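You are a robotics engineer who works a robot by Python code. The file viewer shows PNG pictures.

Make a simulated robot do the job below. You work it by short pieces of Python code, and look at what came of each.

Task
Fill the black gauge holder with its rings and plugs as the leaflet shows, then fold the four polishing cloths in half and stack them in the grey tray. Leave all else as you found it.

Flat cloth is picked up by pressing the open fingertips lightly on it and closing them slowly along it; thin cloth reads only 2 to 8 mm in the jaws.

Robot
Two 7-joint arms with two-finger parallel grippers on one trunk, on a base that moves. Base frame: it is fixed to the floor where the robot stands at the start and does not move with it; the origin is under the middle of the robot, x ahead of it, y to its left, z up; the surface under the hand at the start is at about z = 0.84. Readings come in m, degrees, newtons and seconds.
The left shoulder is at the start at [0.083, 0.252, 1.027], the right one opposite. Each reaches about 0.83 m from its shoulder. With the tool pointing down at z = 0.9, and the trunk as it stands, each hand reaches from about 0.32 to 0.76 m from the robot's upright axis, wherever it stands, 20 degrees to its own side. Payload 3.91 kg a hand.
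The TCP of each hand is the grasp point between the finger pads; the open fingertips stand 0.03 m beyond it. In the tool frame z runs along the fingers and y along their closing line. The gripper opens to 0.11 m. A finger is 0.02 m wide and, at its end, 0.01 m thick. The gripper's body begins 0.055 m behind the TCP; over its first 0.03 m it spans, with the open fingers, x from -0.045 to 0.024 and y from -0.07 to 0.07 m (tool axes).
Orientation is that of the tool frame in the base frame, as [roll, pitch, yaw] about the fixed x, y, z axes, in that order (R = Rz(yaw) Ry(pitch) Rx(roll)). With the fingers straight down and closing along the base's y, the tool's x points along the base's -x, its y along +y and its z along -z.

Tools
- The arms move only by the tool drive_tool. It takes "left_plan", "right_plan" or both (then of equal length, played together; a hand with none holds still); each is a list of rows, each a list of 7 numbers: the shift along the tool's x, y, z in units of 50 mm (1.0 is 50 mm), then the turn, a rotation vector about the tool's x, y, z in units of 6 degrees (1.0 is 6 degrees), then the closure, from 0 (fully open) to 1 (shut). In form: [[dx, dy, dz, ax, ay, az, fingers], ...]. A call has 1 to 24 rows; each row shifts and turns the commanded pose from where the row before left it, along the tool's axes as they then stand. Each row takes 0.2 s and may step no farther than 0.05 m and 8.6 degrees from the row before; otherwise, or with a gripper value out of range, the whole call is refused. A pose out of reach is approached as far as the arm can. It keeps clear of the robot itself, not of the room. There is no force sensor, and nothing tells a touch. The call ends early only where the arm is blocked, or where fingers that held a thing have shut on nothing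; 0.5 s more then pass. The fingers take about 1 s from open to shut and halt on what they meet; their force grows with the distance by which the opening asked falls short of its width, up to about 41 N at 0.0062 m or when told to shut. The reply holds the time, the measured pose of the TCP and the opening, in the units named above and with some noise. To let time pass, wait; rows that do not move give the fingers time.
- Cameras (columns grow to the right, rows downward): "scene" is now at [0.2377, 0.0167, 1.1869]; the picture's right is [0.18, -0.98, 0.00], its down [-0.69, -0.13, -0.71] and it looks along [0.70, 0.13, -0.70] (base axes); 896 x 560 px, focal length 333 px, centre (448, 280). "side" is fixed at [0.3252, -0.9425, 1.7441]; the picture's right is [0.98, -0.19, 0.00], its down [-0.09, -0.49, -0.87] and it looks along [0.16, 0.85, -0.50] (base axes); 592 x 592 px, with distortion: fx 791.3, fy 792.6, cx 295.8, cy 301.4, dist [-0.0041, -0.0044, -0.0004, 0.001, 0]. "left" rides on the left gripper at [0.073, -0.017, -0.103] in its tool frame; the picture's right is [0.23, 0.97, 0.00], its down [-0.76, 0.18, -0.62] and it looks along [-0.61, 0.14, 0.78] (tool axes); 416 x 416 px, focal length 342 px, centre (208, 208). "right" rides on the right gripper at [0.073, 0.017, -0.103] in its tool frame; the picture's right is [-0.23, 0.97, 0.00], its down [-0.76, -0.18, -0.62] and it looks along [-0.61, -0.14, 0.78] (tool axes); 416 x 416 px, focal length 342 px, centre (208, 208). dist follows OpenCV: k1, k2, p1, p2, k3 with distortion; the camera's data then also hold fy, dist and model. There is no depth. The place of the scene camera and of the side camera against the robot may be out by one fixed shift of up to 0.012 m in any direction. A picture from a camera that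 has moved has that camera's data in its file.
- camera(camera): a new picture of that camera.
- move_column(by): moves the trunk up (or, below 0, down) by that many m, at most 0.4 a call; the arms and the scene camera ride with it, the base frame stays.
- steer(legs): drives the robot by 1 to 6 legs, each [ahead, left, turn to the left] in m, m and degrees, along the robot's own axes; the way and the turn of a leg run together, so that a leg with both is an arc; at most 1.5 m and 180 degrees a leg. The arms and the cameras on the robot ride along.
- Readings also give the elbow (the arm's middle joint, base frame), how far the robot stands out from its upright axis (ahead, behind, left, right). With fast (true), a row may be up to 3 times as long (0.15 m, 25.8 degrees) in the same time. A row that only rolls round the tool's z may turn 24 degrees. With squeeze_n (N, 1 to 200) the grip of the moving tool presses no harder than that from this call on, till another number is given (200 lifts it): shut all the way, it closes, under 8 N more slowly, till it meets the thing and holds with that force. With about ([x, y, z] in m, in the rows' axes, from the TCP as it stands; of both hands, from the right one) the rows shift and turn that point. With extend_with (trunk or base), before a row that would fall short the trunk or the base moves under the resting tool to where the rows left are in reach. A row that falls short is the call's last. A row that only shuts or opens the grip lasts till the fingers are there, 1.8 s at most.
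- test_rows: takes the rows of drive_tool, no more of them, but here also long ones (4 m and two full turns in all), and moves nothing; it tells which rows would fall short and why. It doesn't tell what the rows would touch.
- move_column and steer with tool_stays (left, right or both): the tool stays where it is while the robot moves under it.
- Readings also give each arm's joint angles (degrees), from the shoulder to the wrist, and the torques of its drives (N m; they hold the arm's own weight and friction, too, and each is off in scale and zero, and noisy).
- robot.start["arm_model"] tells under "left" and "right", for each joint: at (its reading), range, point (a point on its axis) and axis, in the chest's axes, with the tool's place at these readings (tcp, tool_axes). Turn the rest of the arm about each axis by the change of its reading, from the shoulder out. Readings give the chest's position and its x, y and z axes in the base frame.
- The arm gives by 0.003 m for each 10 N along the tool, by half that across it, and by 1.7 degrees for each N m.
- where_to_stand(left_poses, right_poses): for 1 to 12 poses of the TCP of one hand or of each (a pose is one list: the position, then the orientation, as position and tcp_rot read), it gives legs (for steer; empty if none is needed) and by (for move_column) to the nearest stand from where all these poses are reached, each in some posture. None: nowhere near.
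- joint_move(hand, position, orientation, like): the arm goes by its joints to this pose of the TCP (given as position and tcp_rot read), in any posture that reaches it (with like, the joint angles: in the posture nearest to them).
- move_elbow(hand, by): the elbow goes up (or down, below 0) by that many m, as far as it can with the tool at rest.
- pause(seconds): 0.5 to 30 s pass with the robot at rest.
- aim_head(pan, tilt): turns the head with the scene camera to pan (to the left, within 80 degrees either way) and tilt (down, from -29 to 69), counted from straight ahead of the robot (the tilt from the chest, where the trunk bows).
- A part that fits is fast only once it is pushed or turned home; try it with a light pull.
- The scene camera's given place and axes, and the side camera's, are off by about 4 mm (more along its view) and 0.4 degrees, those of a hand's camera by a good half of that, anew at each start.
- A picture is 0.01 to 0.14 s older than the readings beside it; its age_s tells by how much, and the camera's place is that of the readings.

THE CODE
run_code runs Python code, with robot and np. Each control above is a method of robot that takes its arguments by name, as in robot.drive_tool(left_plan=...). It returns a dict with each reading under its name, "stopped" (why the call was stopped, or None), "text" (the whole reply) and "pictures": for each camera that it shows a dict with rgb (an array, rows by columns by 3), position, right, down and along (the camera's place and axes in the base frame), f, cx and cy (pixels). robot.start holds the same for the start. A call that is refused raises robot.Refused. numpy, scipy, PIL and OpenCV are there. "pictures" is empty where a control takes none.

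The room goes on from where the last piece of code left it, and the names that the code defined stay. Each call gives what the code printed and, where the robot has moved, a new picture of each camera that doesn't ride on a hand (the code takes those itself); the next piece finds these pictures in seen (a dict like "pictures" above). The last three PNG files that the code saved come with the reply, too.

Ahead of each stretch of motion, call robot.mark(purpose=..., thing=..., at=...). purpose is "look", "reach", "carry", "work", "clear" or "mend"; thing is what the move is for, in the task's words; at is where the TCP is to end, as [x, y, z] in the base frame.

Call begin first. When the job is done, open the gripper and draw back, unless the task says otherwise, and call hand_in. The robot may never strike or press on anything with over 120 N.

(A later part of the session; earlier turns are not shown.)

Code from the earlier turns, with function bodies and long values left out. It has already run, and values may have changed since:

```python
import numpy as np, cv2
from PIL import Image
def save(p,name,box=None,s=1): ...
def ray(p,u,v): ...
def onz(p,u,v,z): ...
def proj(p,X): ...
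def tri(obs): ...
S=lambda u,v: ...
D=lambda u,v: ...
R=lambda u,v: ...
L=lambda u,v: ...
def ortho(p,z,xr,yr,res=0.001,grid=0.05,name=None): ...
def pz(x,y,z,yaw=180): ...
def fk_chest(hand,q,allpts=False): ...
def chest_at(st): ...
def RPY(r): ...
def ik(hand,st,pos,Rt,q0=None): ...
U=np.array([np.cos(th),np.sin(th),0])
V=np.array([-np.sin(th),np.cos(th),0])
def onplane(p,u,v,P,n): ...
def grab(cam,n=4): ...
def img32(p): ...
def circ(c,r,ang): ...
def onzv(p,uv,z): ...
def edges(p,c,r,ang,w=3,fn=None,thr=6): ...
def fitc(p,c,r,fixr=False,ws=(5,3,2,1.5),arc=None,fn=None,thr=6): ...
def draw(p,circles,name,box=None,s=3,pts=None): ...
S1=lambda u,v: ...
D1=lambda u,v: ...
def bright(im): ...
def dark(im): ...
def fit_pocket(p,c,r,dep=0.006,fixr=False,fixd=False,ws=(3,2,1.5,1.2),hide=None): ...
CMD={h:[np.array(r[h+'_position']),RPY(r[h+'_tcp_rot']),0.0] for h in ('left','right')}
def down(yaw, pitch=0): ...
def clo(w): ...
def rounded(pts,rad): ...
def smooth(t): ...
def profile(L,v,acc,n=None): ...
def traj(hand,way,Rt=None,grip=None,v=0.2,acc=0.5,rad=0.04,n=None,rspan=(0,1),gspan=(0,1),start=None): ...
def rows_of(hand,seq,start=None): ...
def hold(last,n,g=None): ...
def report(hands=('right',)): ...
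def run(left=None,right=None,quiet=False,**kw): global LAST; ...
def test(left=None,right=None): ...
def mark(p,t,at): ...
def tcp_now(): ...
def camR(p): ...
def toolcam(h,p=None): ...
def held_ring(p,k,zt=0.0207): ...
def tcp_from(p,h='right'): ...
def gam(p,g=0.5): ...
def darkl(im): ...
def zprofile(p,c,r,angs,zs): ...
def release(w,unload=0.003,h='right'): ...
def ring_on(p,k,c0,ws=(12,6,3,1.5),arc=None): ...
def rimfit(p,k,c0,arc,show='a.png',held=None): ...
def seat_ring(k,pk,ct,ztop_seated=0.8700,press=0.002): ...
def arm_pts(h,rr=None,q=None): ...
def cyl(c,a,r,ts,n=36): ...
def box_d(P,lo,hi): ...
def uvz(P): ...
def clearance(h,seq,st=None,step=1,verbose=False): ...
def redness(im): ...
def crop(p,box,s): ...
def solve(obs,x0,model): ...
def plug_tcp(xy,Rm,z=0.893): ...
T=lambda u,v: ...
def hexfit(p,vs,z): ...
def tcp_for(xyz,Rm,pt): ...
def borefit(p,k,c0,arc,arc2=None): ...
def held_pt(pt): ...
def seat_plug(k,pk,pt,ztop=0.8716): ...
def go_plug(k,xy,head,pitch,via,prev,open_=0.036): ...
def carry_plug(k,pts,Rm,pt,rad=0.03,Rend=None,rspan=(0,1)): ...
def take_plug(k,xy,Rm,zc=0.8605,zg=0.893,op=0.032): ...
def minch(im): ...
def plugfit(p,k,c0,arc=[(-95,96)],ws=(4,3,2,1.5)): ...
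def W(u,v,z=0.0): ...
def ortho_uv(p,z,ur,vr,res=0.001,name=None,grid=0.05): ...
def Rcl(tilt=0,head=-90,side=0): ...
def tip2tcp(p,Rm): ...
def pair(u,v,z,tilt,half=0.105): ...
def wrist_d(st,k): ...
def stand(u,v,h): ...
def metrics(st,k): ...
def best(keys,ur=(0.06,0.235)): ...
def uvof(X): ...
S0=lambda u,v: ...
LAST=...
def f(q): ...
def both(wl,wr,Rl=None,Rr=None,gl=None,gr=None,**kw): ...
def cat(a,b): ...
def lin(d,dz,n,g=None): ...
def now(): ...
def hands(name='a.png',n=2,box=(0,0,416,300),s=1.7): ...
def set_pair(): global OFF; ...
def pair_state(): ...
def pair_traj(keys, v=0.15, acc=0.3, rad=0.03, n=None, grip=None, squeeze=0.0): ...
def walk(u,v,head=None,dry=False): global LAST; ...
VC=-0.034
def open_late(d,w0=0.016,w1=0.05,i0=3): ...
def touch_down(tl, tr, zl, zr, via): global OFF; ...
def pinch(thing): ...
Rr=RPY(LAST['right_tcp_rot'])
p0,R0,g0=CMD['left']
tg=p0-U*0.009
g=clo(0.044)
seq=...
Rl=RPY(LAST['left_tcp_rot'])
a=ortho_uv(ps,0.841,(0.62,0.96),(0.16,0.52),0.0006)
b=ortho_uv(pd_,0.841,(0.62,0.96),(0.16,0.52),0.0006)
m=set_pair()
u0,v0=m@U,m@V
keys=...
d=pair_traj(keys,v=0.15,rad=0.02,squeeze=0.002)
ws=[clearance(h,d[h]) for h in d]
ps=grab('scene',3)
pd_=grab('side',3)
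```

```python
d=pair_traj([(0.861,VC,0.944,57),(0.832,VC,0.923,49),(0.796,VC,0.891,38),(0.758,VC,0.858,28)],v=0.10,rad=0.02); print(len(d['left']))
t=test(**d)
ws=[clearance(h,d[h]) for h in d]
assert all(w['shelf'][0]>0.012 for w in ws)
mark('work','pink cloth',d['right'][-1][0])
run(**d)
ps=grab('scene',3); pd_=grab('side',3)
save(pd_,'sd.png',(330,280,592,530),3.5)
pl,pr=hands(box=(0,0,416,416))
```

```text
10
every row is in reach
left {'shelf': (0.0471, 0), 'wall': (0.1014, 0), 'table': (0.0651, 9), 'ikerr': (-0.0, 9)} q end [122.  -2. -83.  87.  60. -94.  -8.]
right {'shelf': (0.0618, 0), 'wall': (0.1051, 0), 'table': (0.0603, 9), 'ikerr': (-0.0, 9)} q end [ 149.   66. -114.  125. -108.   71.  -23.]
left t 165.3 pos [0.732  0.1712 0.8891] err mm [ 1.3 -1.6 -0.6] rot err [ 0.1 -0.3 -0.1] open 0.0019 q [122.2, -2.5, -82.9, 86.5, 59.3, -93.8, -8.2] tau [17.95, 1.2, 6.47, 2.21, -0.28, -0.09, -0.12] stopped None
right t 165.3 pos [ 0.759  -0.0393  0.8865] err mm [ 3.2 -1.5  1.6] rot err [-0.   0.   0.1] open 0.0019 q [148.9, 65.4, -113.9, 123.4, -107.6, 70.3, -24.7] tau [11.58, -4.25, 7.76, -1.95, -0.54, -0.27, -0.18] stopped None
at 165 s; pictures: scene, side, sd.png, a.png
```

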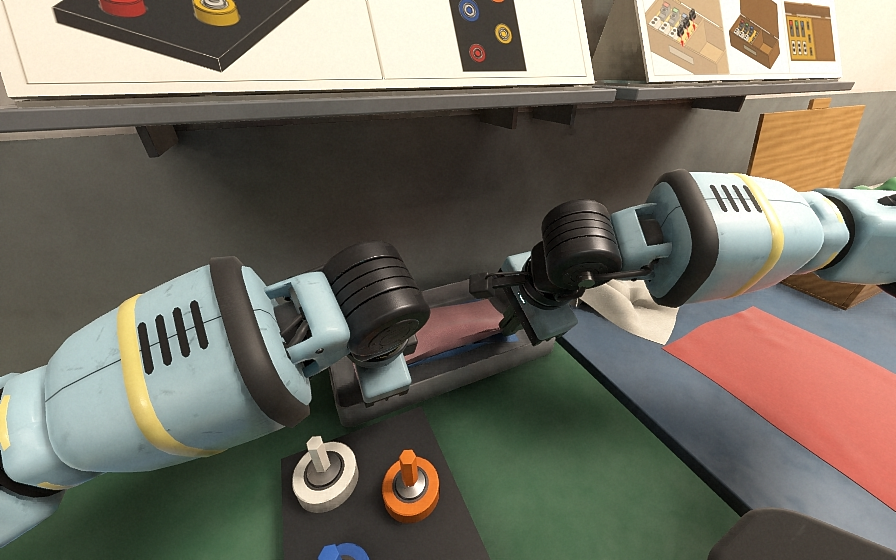

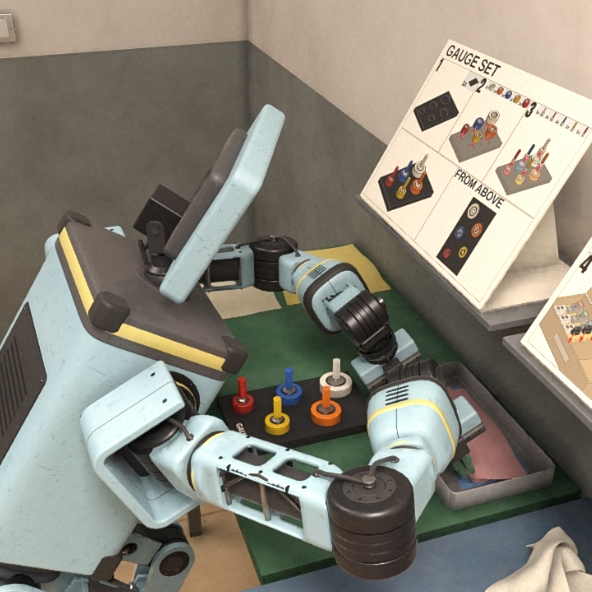

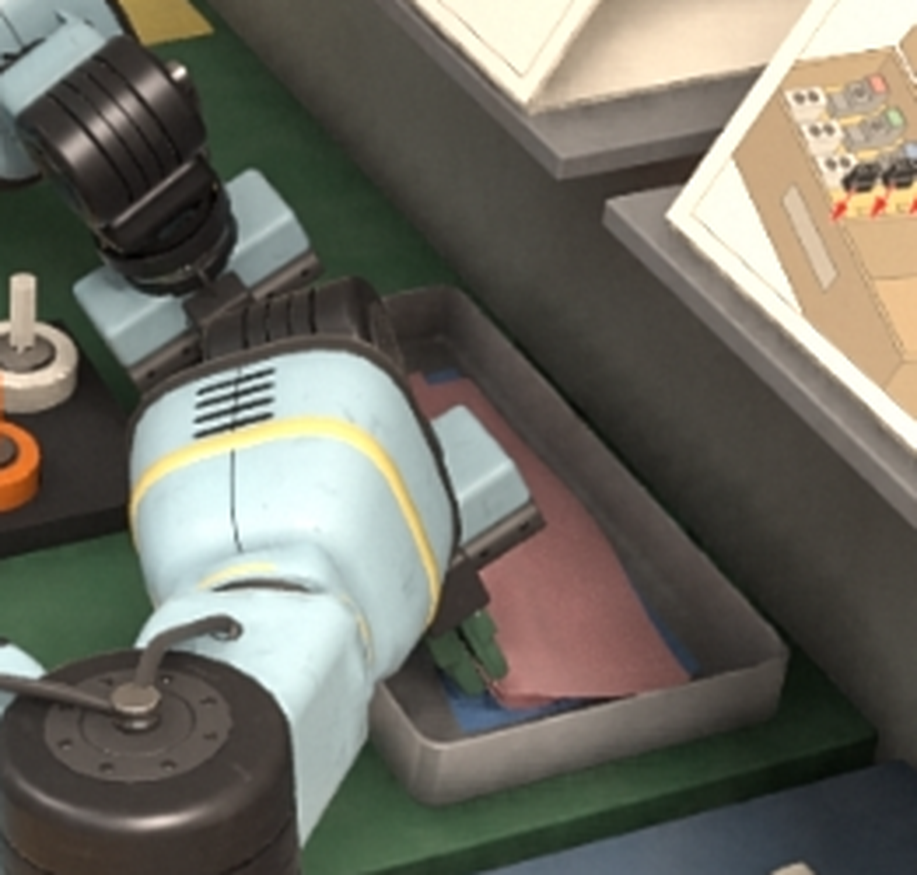

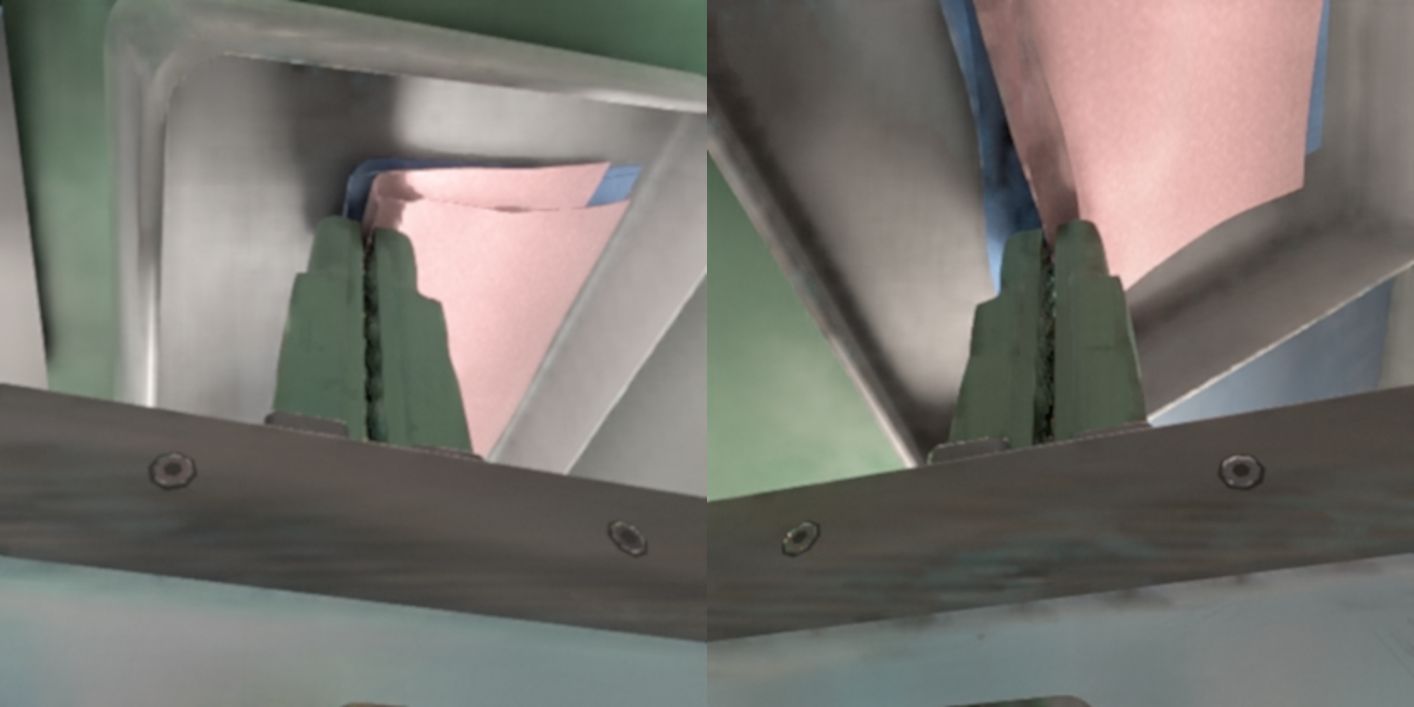

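```python
a=ortho_uv(pl,0.846,(0.70,0.92),(-0.02,0.16),0.0004,grid=0.02)
b=ortho_uv(pr,0.846,(0.70,0.92),(-0.20,-0.02),0.0004,grid=0.02)
Image.fromarray(np.hstack([a,b])).save('o.png')
a=ortho_uv(pd_,0.846,(0.70,0.92),(-0.20,0.16),0.0004,grid=0.02,name='o2.png')
```

```text
at 165 s; pictures: o.png, o2.png
```

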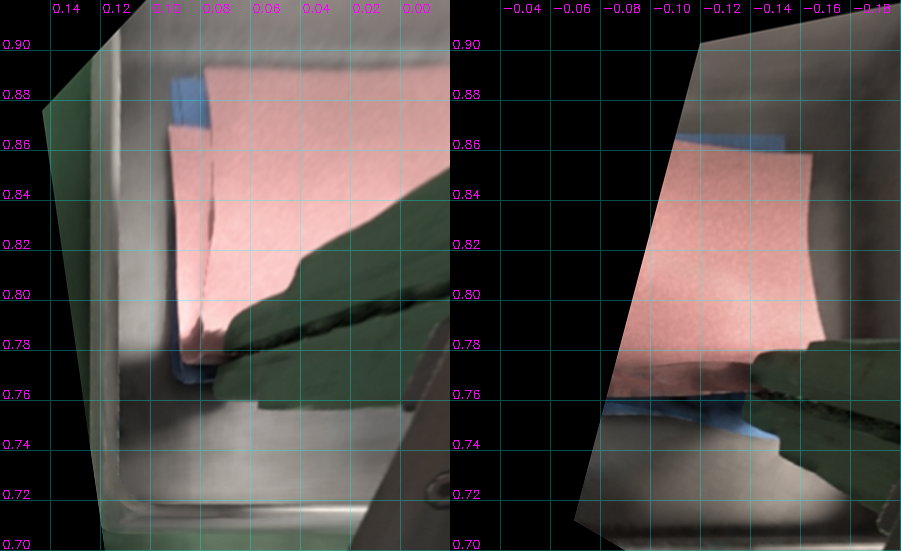

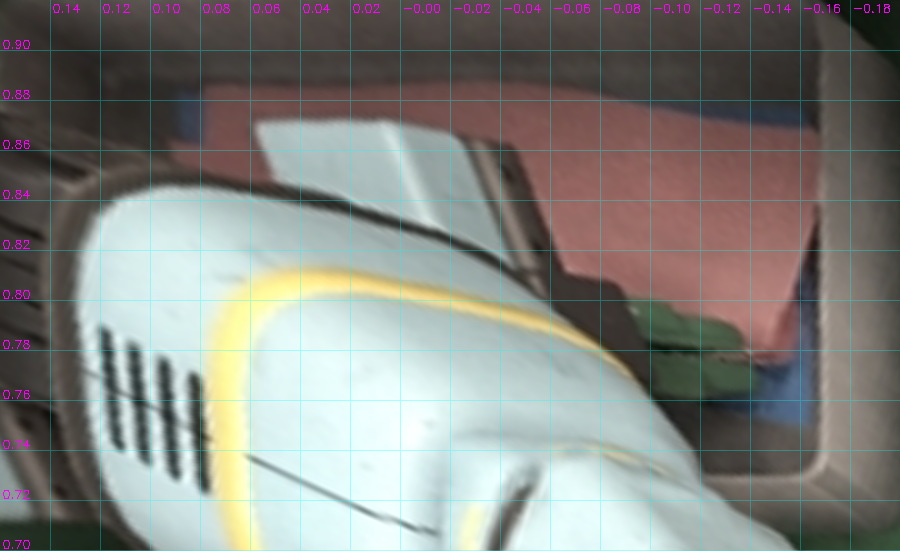

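```python
d0=lin(now(),0,2,clo(0.016))
d=pair_traj([(0.745,VC,0.92,29),(0.755,0.27,0.925,30)],v=0.2,acc=0.4,rad=0.025)
d=open_late(d,0.016,0.044,3)
dd=cat(d0,d); t=test(**dd)
ws=[clearance(h,dd[h]) for h in dd]
assert all(w['shelf'][0]>0.012 for w in ws)
mark('clear','pink cloth',dd['right'][-1][0])
run(**dd)
ps=grab('scene',3); pd_=grab('side',3)
save(pd_,'sd.png',(330,280,592,530),3.5)
a=ortho_uv(ps,0.846,(0.70,0.92),(-0.20,0.16),0.0004,grid=0.02,name='o2.png')
print(walk(0.2,0.47,dry=True))
```

```text
every row is in reach
left {'shelf': (0.0412, 5), 'wall': (0.1441, 1), 'table': (0.0651, 0), 'ikerr': (-0.0, 13)} q end [122.  47. -71. 116.  70. -93. -29.]
right {'shelf': (0.02, 13), 'wall': (0.1477, 0), 'table': (0.0603, 0), 'ikerr': (-0.0, 13)} q end [ 150.   14. -103.  103.  -98.   80.    4.]
left t 169.0 pos [0.6873 0.4725 0.9554] err mm [ 1.8 -0.9 -0.8] rot err [-0.1 -0.1 -0.4] open 0.0437 q [123.3, 46.6, -72.0, 115.2, 69.9, -91.8, -29.3] tau [15.86, 1.63, 6.46, 1.41, -0.26, 0.07, -0.2] stopped None
right t 169.0 pos [0.7136 0.2626 0.9515] err mm [ 2.9 -0.3  0.1] rot err [-0.1 -0.   0.1] open 0.0443 q [146.3, 14.2, -99.4, 102.1, -100.0, 82.7, 2.7] tau [15.99, 2.3, 7.19, -2.96, -0.6, -0.18, -0.14] stopped None
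left {'shelf': (0.4139, 0), 'wall': (0.1549, 0), 'table': (0.1159, 0), 'ikerr': (-0.0, 0)} q end [123.  47. -72. 116.  70. -92. -29.]
right {'shelf': (0.0338, 0), 'wall': (0.1586, 0), 'table': (0.1236, 0), 'ikerr': (-0.0, 0)} q end [ 146.   14.  -99.  103. -100.   83.    4.]
[0.020758424958171956, 0.33591932345401937, 0.0]
at 169 s; pictures: scene, side, sd.png, o2.png
```

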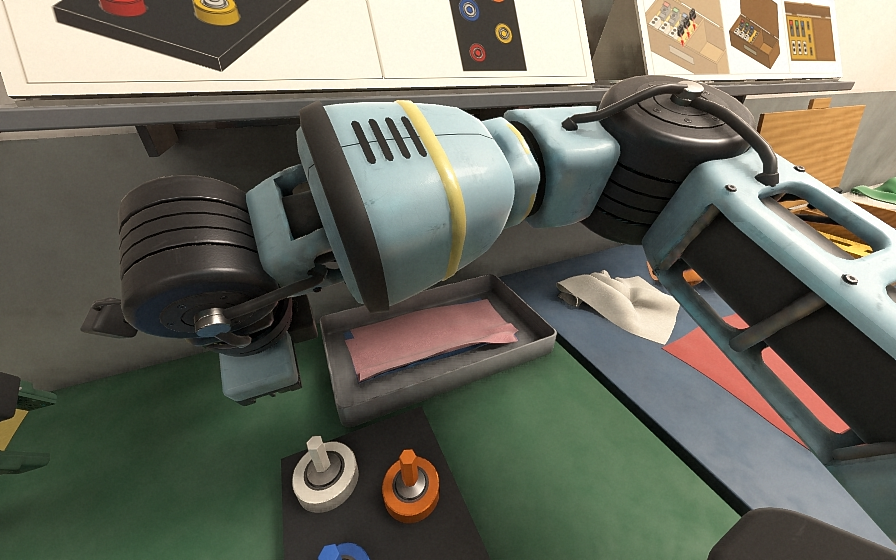

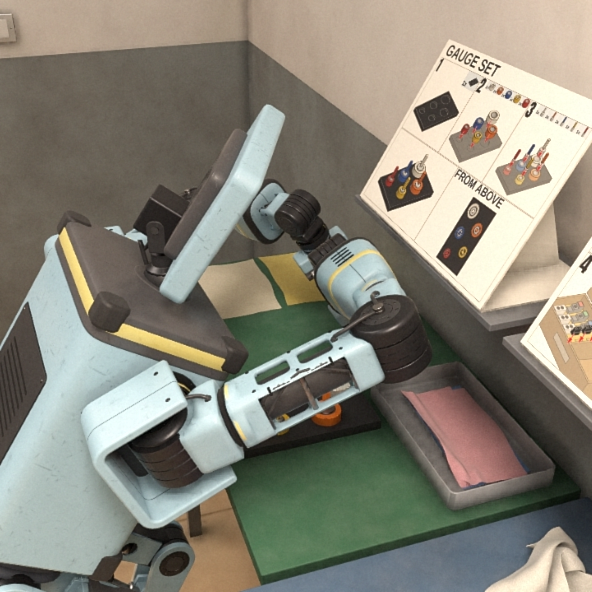

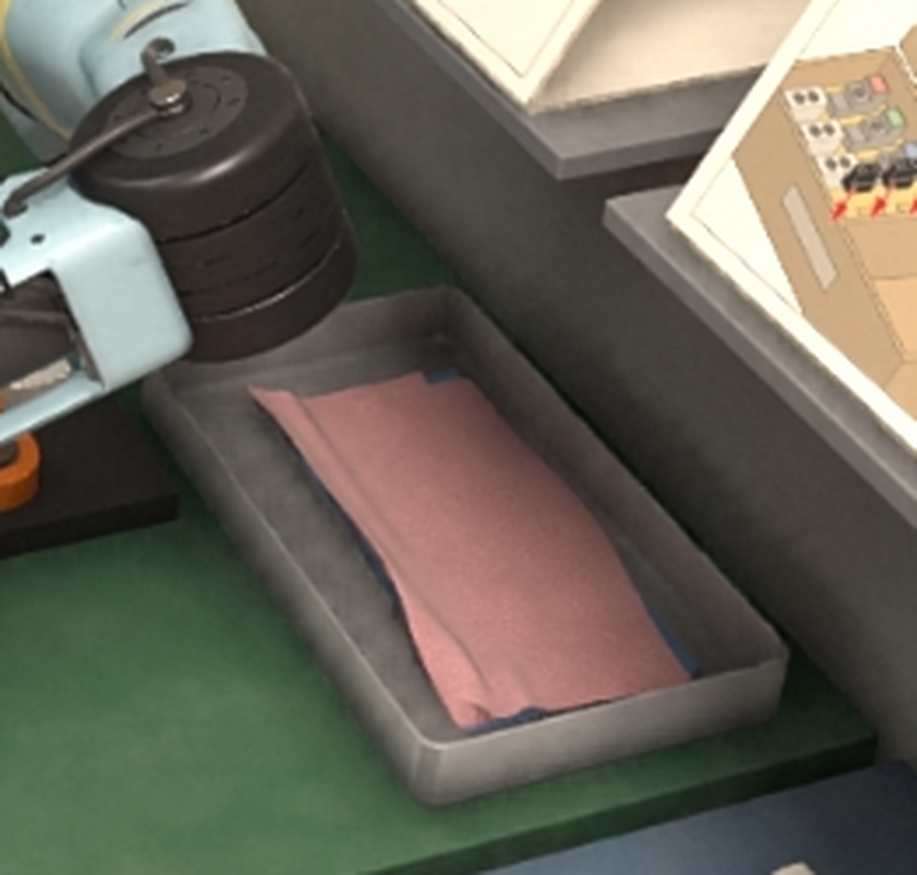

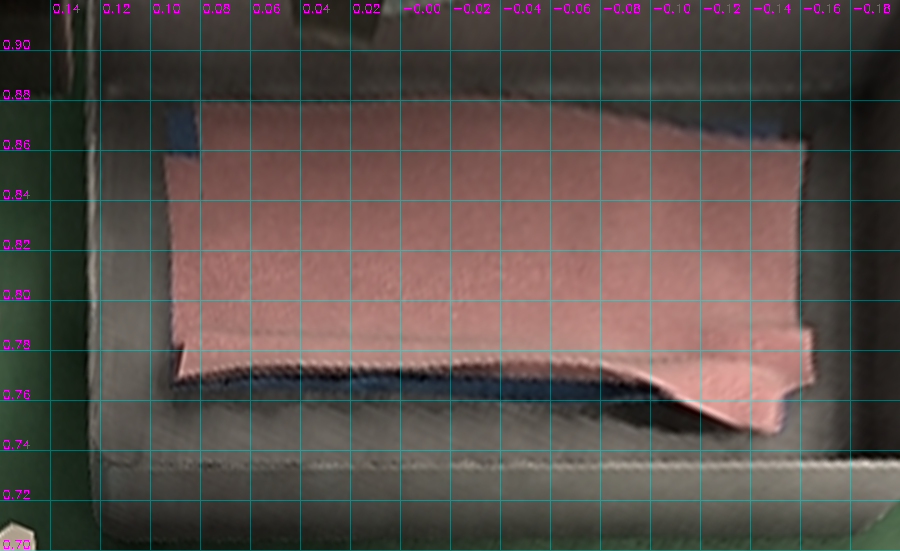

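```python
mark('reach','yellow cloth',W(0.79,0.50,0.87))
walk(0.198,0.47)
mark('look','yellow cloth',CMD['right'][0])
LAST=robot.aim_head(pan=2,tilt=45)
ps=grab('scene',4); pd_=grab('side',4)
pl,pr=hands(box=(0,0,416,416))
a=ortho_uv(ps,0.840,(0.36,0.96),(0.42,0.80),0.0008)
b=ortho_uv(pd_,0.840,(0.36,0.96),(0.42,0.80),0.0008)
Image.fromarray(np.hstack([a,b])).save('o.png')
a=ortho_uv(pl,0.844,(0.62,0.96),(0.42,0.80),0.0006)
b=ortho_uv(pr,0.840,(0.62,0.96),(0.42,0.80),0.0006)
Image.fromarray(np.hstack([a,b])).save('o2.png')
```

```text
leg [0.019 0.336 0.   ] now [0.1969 0.4743] 11.9 None
left t 172.7 pos [0.6366 0.8049 0.9561] err mm [ 3.7 -4.4 -0.1] rot err [-0.1 -0.1 -0.2] open 0.0437 q [123.4, 46.5, -72.0, 115.0, 70.0, -91.8, -29.3] tau [15.9, 0.21, 6.76, 1.47, -0.3, 0.19, -0.14] stopped None
right t 172.7 pos [0.6627 0.5944 0.9516] err mm [ 5.1 -4.2  0.2] rot err [-0.1 -0.1  0.3] open 0.0443 q [146.3, 14.3, -99.4, 102.2, -100.0, 82.7, 2.7] tau [17.2, 1.46, 7.8, -3.46, -0.59, -0.07, -0.12] stopped None
at 174 s; pictures: scene, side, a.png, o.png, o2.png
```

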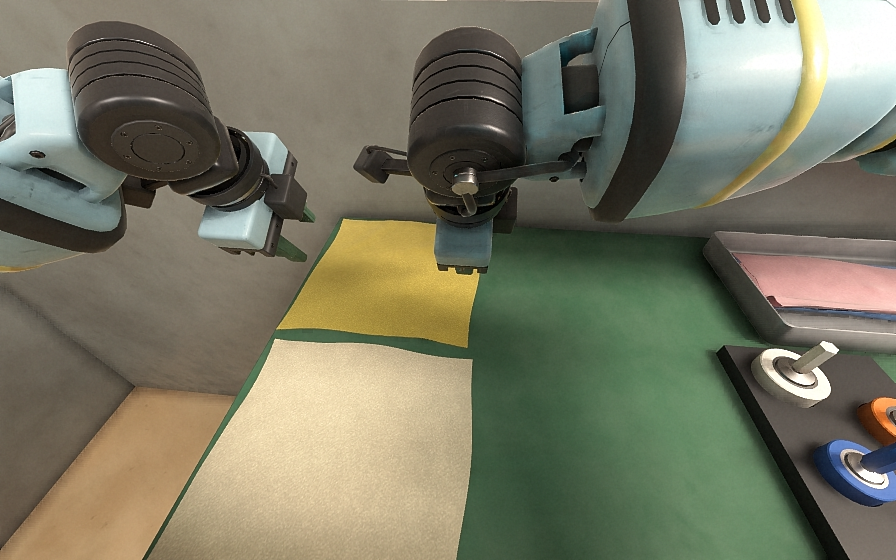

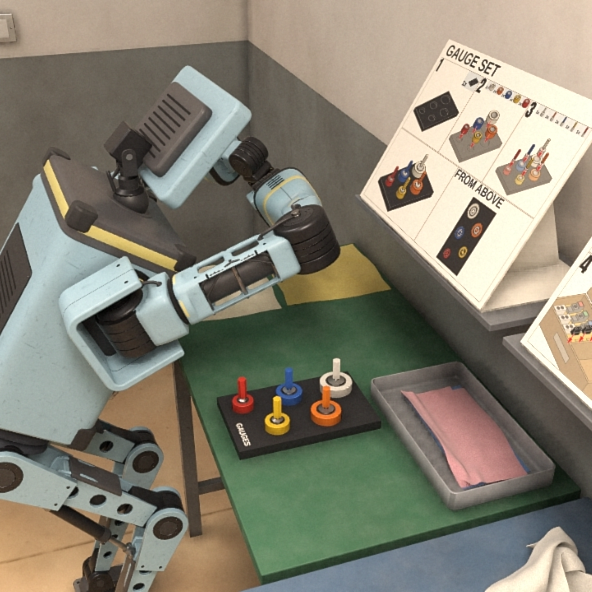

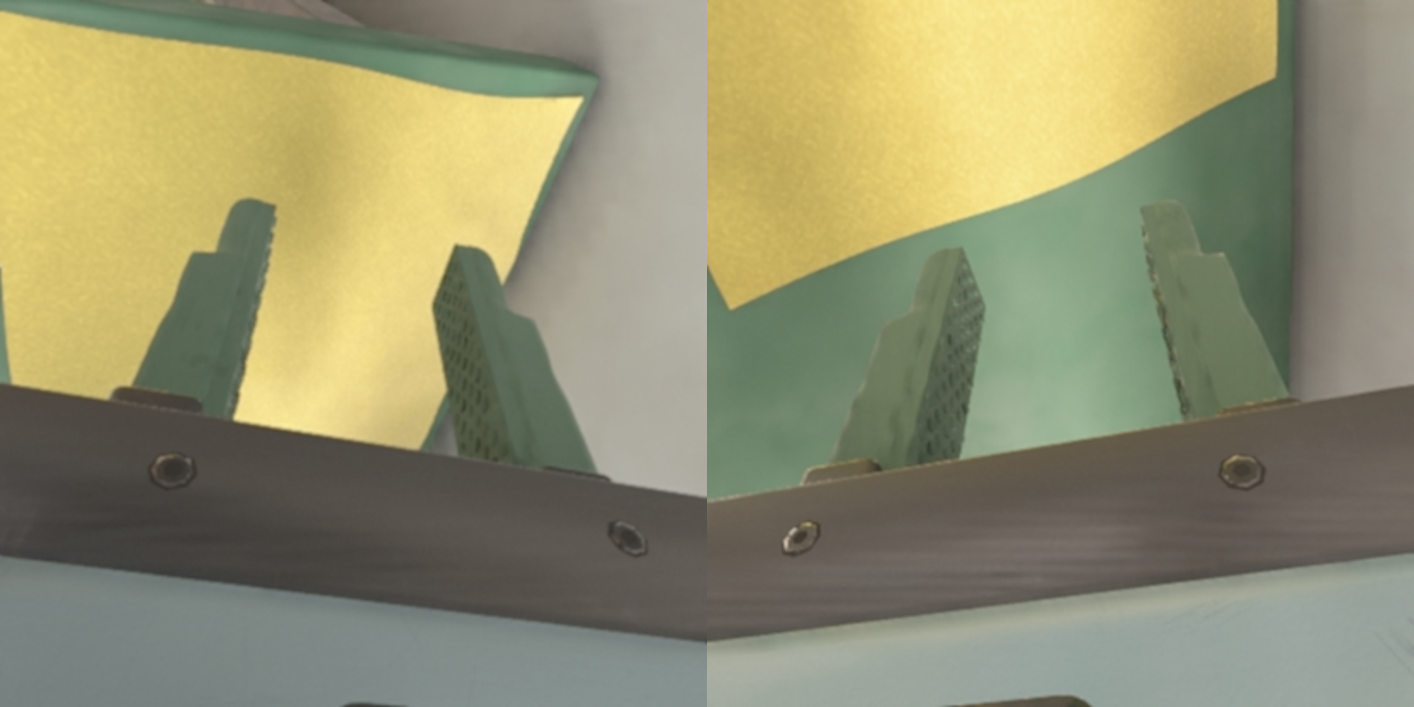

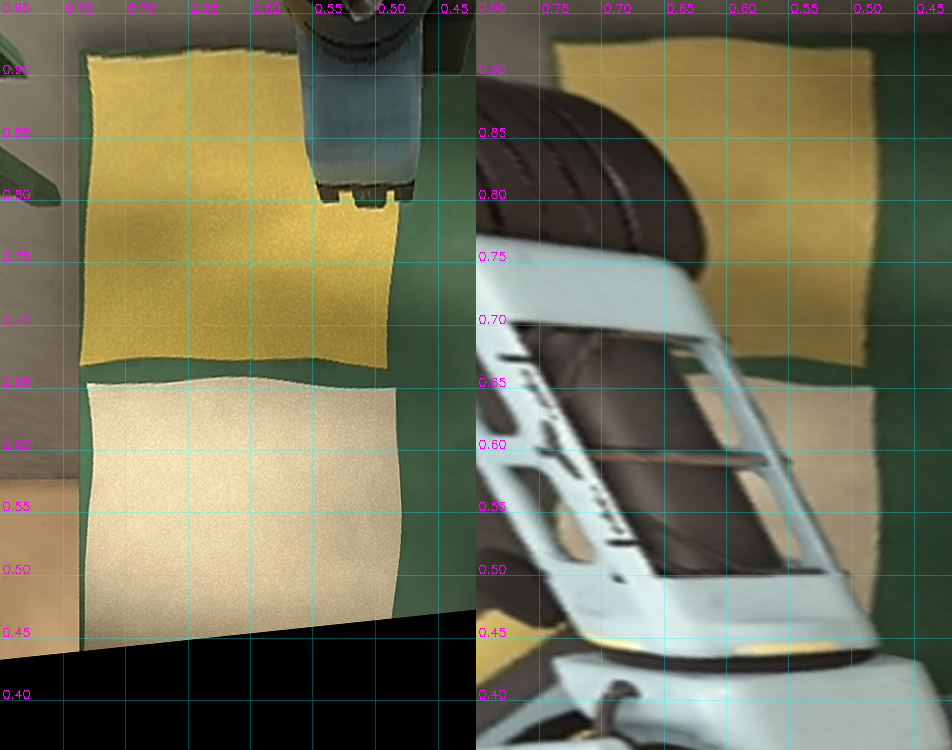

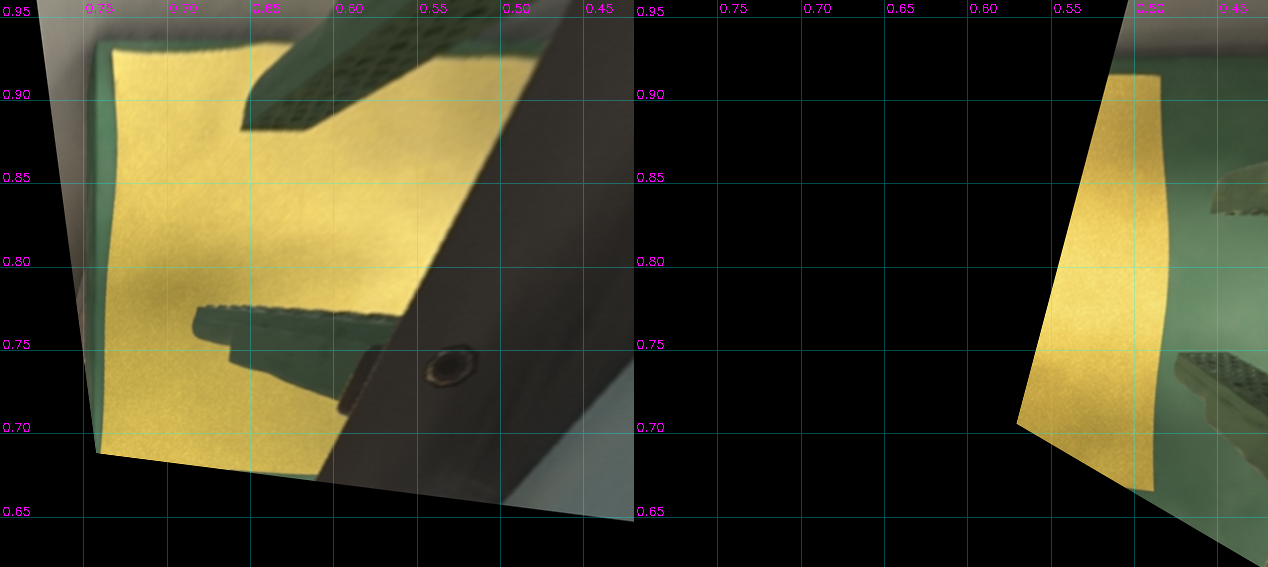

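```python
mark('reach','yellow cloth',W(0.791,0.4995,0.87))
touch_down((0.794,0.711),(0.791,0.4995),0.8720,0.8672,[(-0.008,0.035,8)])
ps=grab('scene',4); pd_=grab('side',4)
pl,pr=hands()
a=ortho_uv(ps,0.840,(0.62,0.96),(0.44,0.78),0.0006)
b=ortho_uv(pd_,0.840,(0.62,0.96),(0.44,0.78),0.0006)
Image.fromarray(np.hstack([a,b])).save('o.png')
for h in ('left','right'): print(h,uvof(np.array(LAST[h+'_position'])),LAST[h+'_position'][2],uvof(CMD[h][0]), RPY(LAST[h+'_tcp_rot'])[2,1])
```

```text
every row is in reach
left {'shelf': (0.4121, 2), 'wall': (0.065, 10), 'table': (0.088, 10), 'ikerr': (-0.0, 10)} q end [ 120.   31.  -77.   79.   84. -100.  -47.]
right {'shelf': (0.0337, 2), 'wall': (0.0693, 7), 'table': (0.0832, 10), 'ikerr': (-0.0, 10)} q end [132.   7. -97.  69. -81.  87. -25.]
left t 176.6 pos [0.6904 0.8122 0.8751] err mm [ 4.1 -4.4  3.1] rot err [ 0.1 -0.4 -0.3] open 0.0437 q [119.6, 30.7, -75.8, 78.4, 83.4, -100.5, -47.8] tau [16.72, 1.08, 4.68, 2.73, 0.13, 0.0, -0.08] stopped None
right t 176.6 pos [0.716  0.6024 0.8698] err mm [ 5.3 -4.2  2.6] rot err [-0.1 -0.3  0.4] open 0.044 q [131.8, 7.0, -96.9, 67.3, -81.0, 87.5, -26.6] tau [18.1, -0.42, 6.66, -1.47, 0.01, -0.09, -0.15] stopped None
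left [0.7942 0.711 ] 0.8751 [0.7908 0.7159] 0.006981260297961684
right [0.7911 0.4997] 0.8698 [0.7865 0.5045] 0.005235955856592882
at 177 s; pictures: scene, side, a.png, o.png
```

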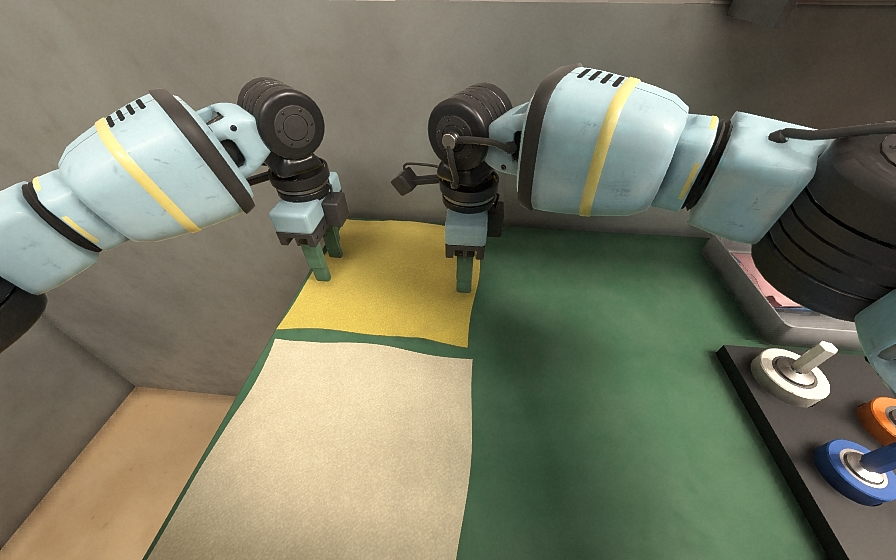

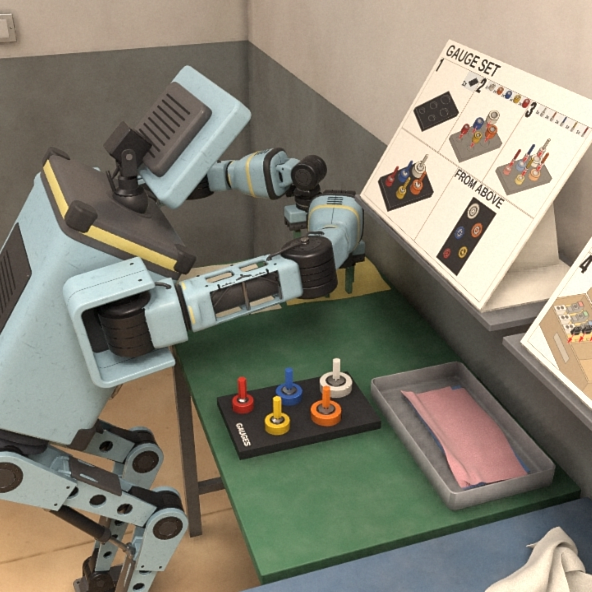

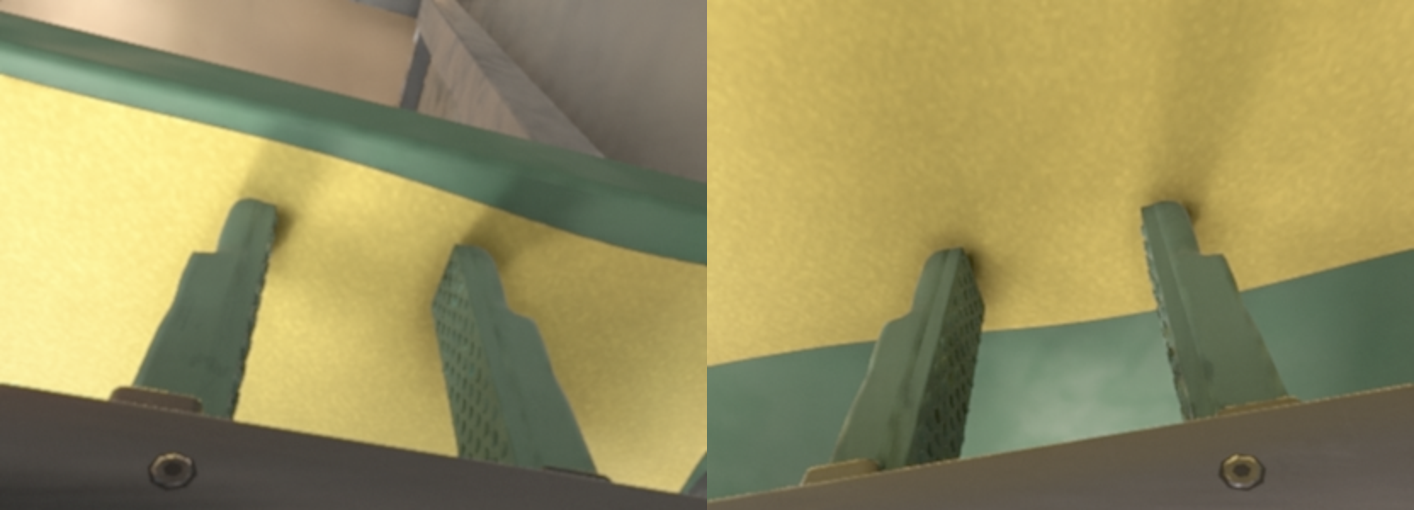

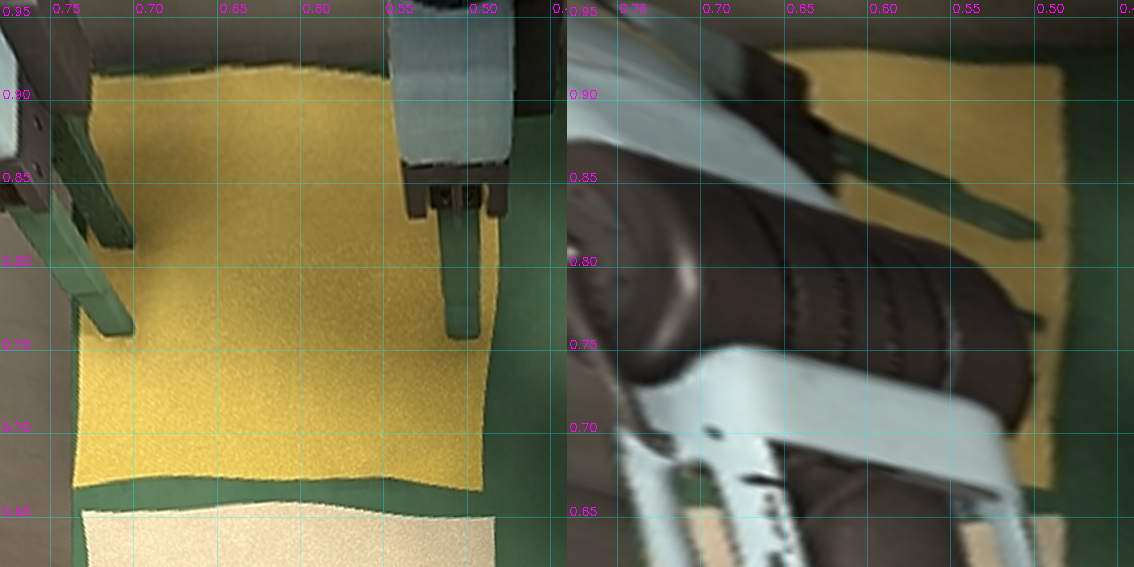

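```python
pinch('yellow cloth')
ps=grab('scene',4); pd_=grab('side',4)
pl,pr=hands()
a=ortho_uv(ps,0.840,(0.62,0.96),(0.44,0.78),0.0006)
b=ortho_uv(pd_,0.840,(0.62,0.96),(0.44,0.78),0.0006)
Image.fromarray(np.hstack([a,b])).save('o.png')
```

```text
left t 179.8 pos [0.6899 0.8116 0.8751] err mm [ 3.6 -5.   3.1] rot err [-0.4 -0.4 -0.2] open 0.0019 q [119.5, 30.8, -75.5, 78.5, 83.6, -100.5, -47.7] tau [17.31, 1.82, 4.71, 2.05, -0.16, -0.23, -0.15] stopped None
right t 179.8 pos [0.7151 0.6032 0.8696] err mm [ 4.4 -3.4  2.4] rot err [-0.1 -0.   0.4] open 0.0019 q [131.8, 6.8, -96.8, 67.1, -80.9, 87.6, -26.7] tau [18.41, 1.43, 5.57, -1.89, -0.44, 0.17, -0.17] stopped None
at 180 s; pictures: scene, side, a.png, o.png
```

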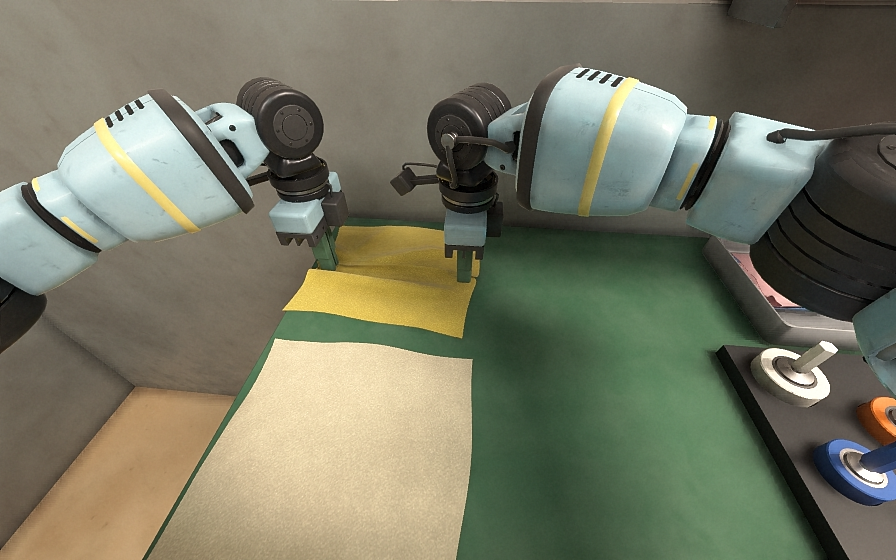

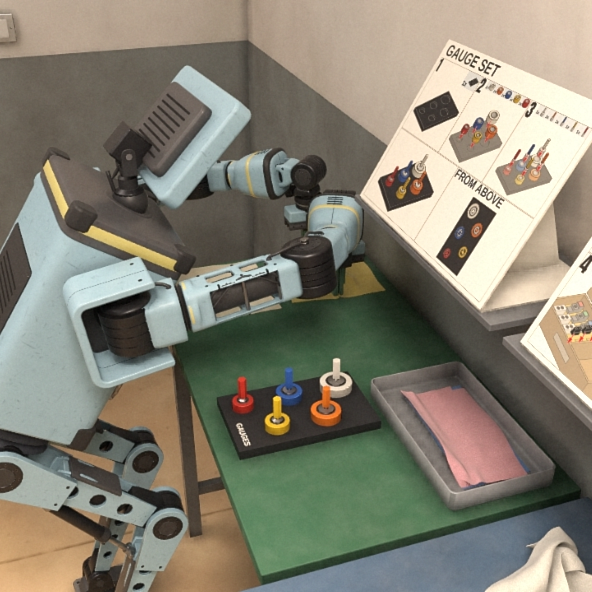

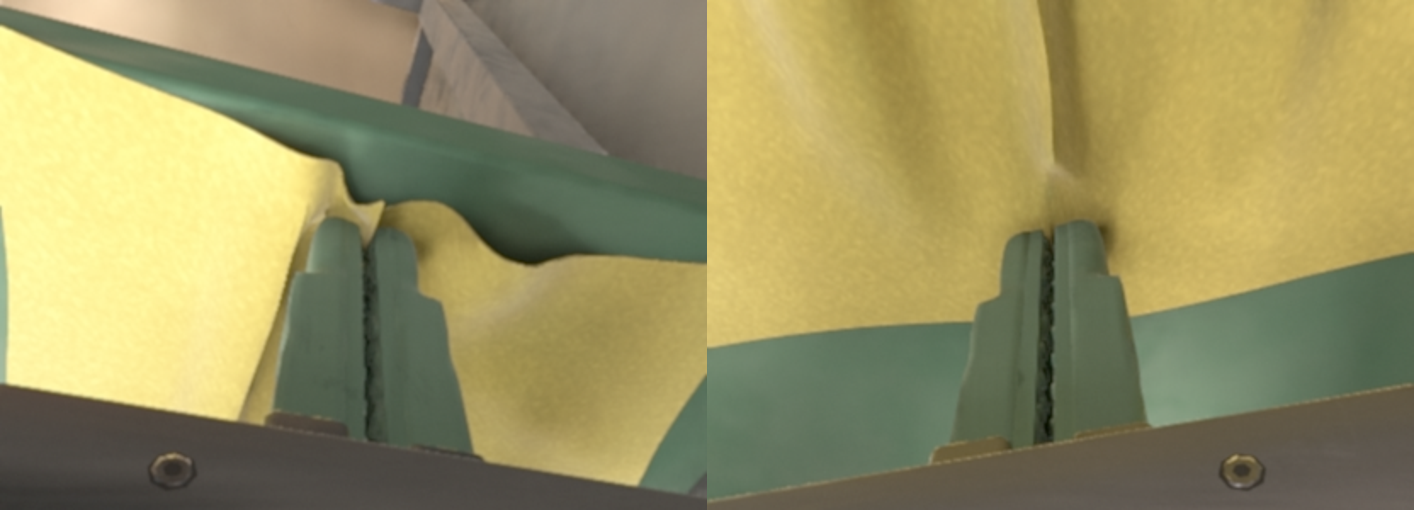

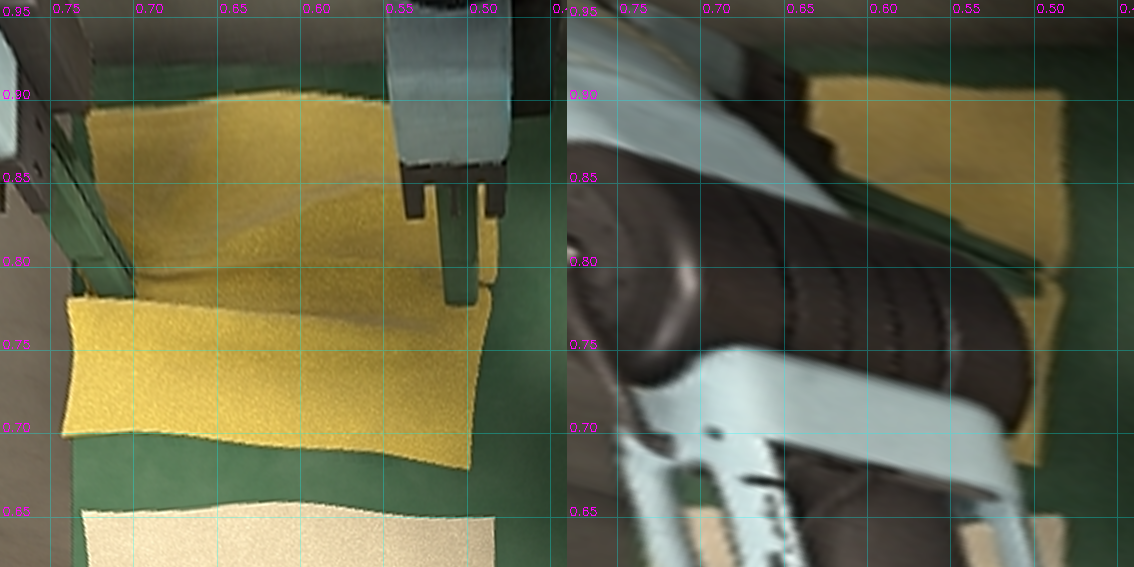

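```python
m=set_pair(); u0,v0=m@U,m@V; print(m,u0,v0,{h:(OFF[h]@U,OFF[h]@V,OFF[h][2]) for h in OFF})
keys=[(u0-0.002,v0,0.853,3),(u0-0.004,v0,0.885,30),(u0-0.003,v0,0.945,52),(u0-0.002,v0,0.998,63)]
d=pair_traj(keys,v=0.14,rad=0.02,squeeze=0.002); print(len(d['left']))
t=test(**d)
ws=[clearance(h,d[h]) for h in d]
assert all(w['shelf'][0]>0.012 for w in ws)
mark('work','yellow cloth',d['right'][-1][0])
run(**d)
ps=grab('scene',3); pd_=grab('side',3)
save(pd_,'sd.png',(250,180,450,380),4.5)
pl,pr=hands(box=(0,0,416,416))
print(walk(0.204,0.134,dry=True))
```

```text
[0.6964 0.7113 0.8367] 0.7864666752573753 0.6102197599124662 {'left': (np.float64(0.004332741414269796), np.float64(0.10571156731797984), np.float64(0.0048000000000000265)), 'right': (np.float64(-8.560591458313454e-18), np.float64(-0.10571156731797977), np.float64(0.0))}
14
every row is in reach
left {'shelf': (0.4127, 13), 'wall': (0.0662, 0), 'table': (0.0902, 0), 'ikerr': (-0.0, 13)} q end [120.  51. -70. 127.  39. -82. -21.]
right {'shelf': (0.0353, 6), 'wall': (0.0705, 0), 'table': (0.0854, 0), 'ikerr': (-0.0, 13)} q end [ 152.   12. -105.  112. -129.   88.   18.]
left t 183.0 pos [0.6613 0.8072 1.0168] err mm [ 3.8 -4.5  0.2] rot err [ 0.  -0.1 -0.4] open 0.0019 q [121.1, 51.1, -71.6, 126.4, 38.9, -80.5, -21.1] tau [14.38, 2.44, 6.41, 1.11, -0.89, 0.01, -0.08] stopped None
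right t 183.0 pos [0.687  0.5996 1.0118] err mm [ 5.3 -4.  -0. ] rot err [-0.   0.   0.6] open 0.0019 q [154.1, 12.2, -106.9, 111.7, -128.4, 85.4, 18.7] tau [16.22, 1.91, 6.96, -4.58, -0.95, 0.6, -0.22] stopped None
left {'shelf': (0.0809, 0), 'wall': (0.178, 0), 'table': (0.1076, 0), 'ikerr': (-0.0, 0)} q end [121.  51. -72. 127.  39. -81. -21.]
right {'shelf': (0.0435, 0), 'wall': (0.1824, 0), 'table': (0.132, 0), 'ikerr': (-0.0, 0)} q end [ 154.   12. -107.  112. -128.   87.   19.]
[-0.017254165980815916, -0.3400029395998353, 0.0]
at 184 s; pictures: scene, side, sd.png, a.png
```

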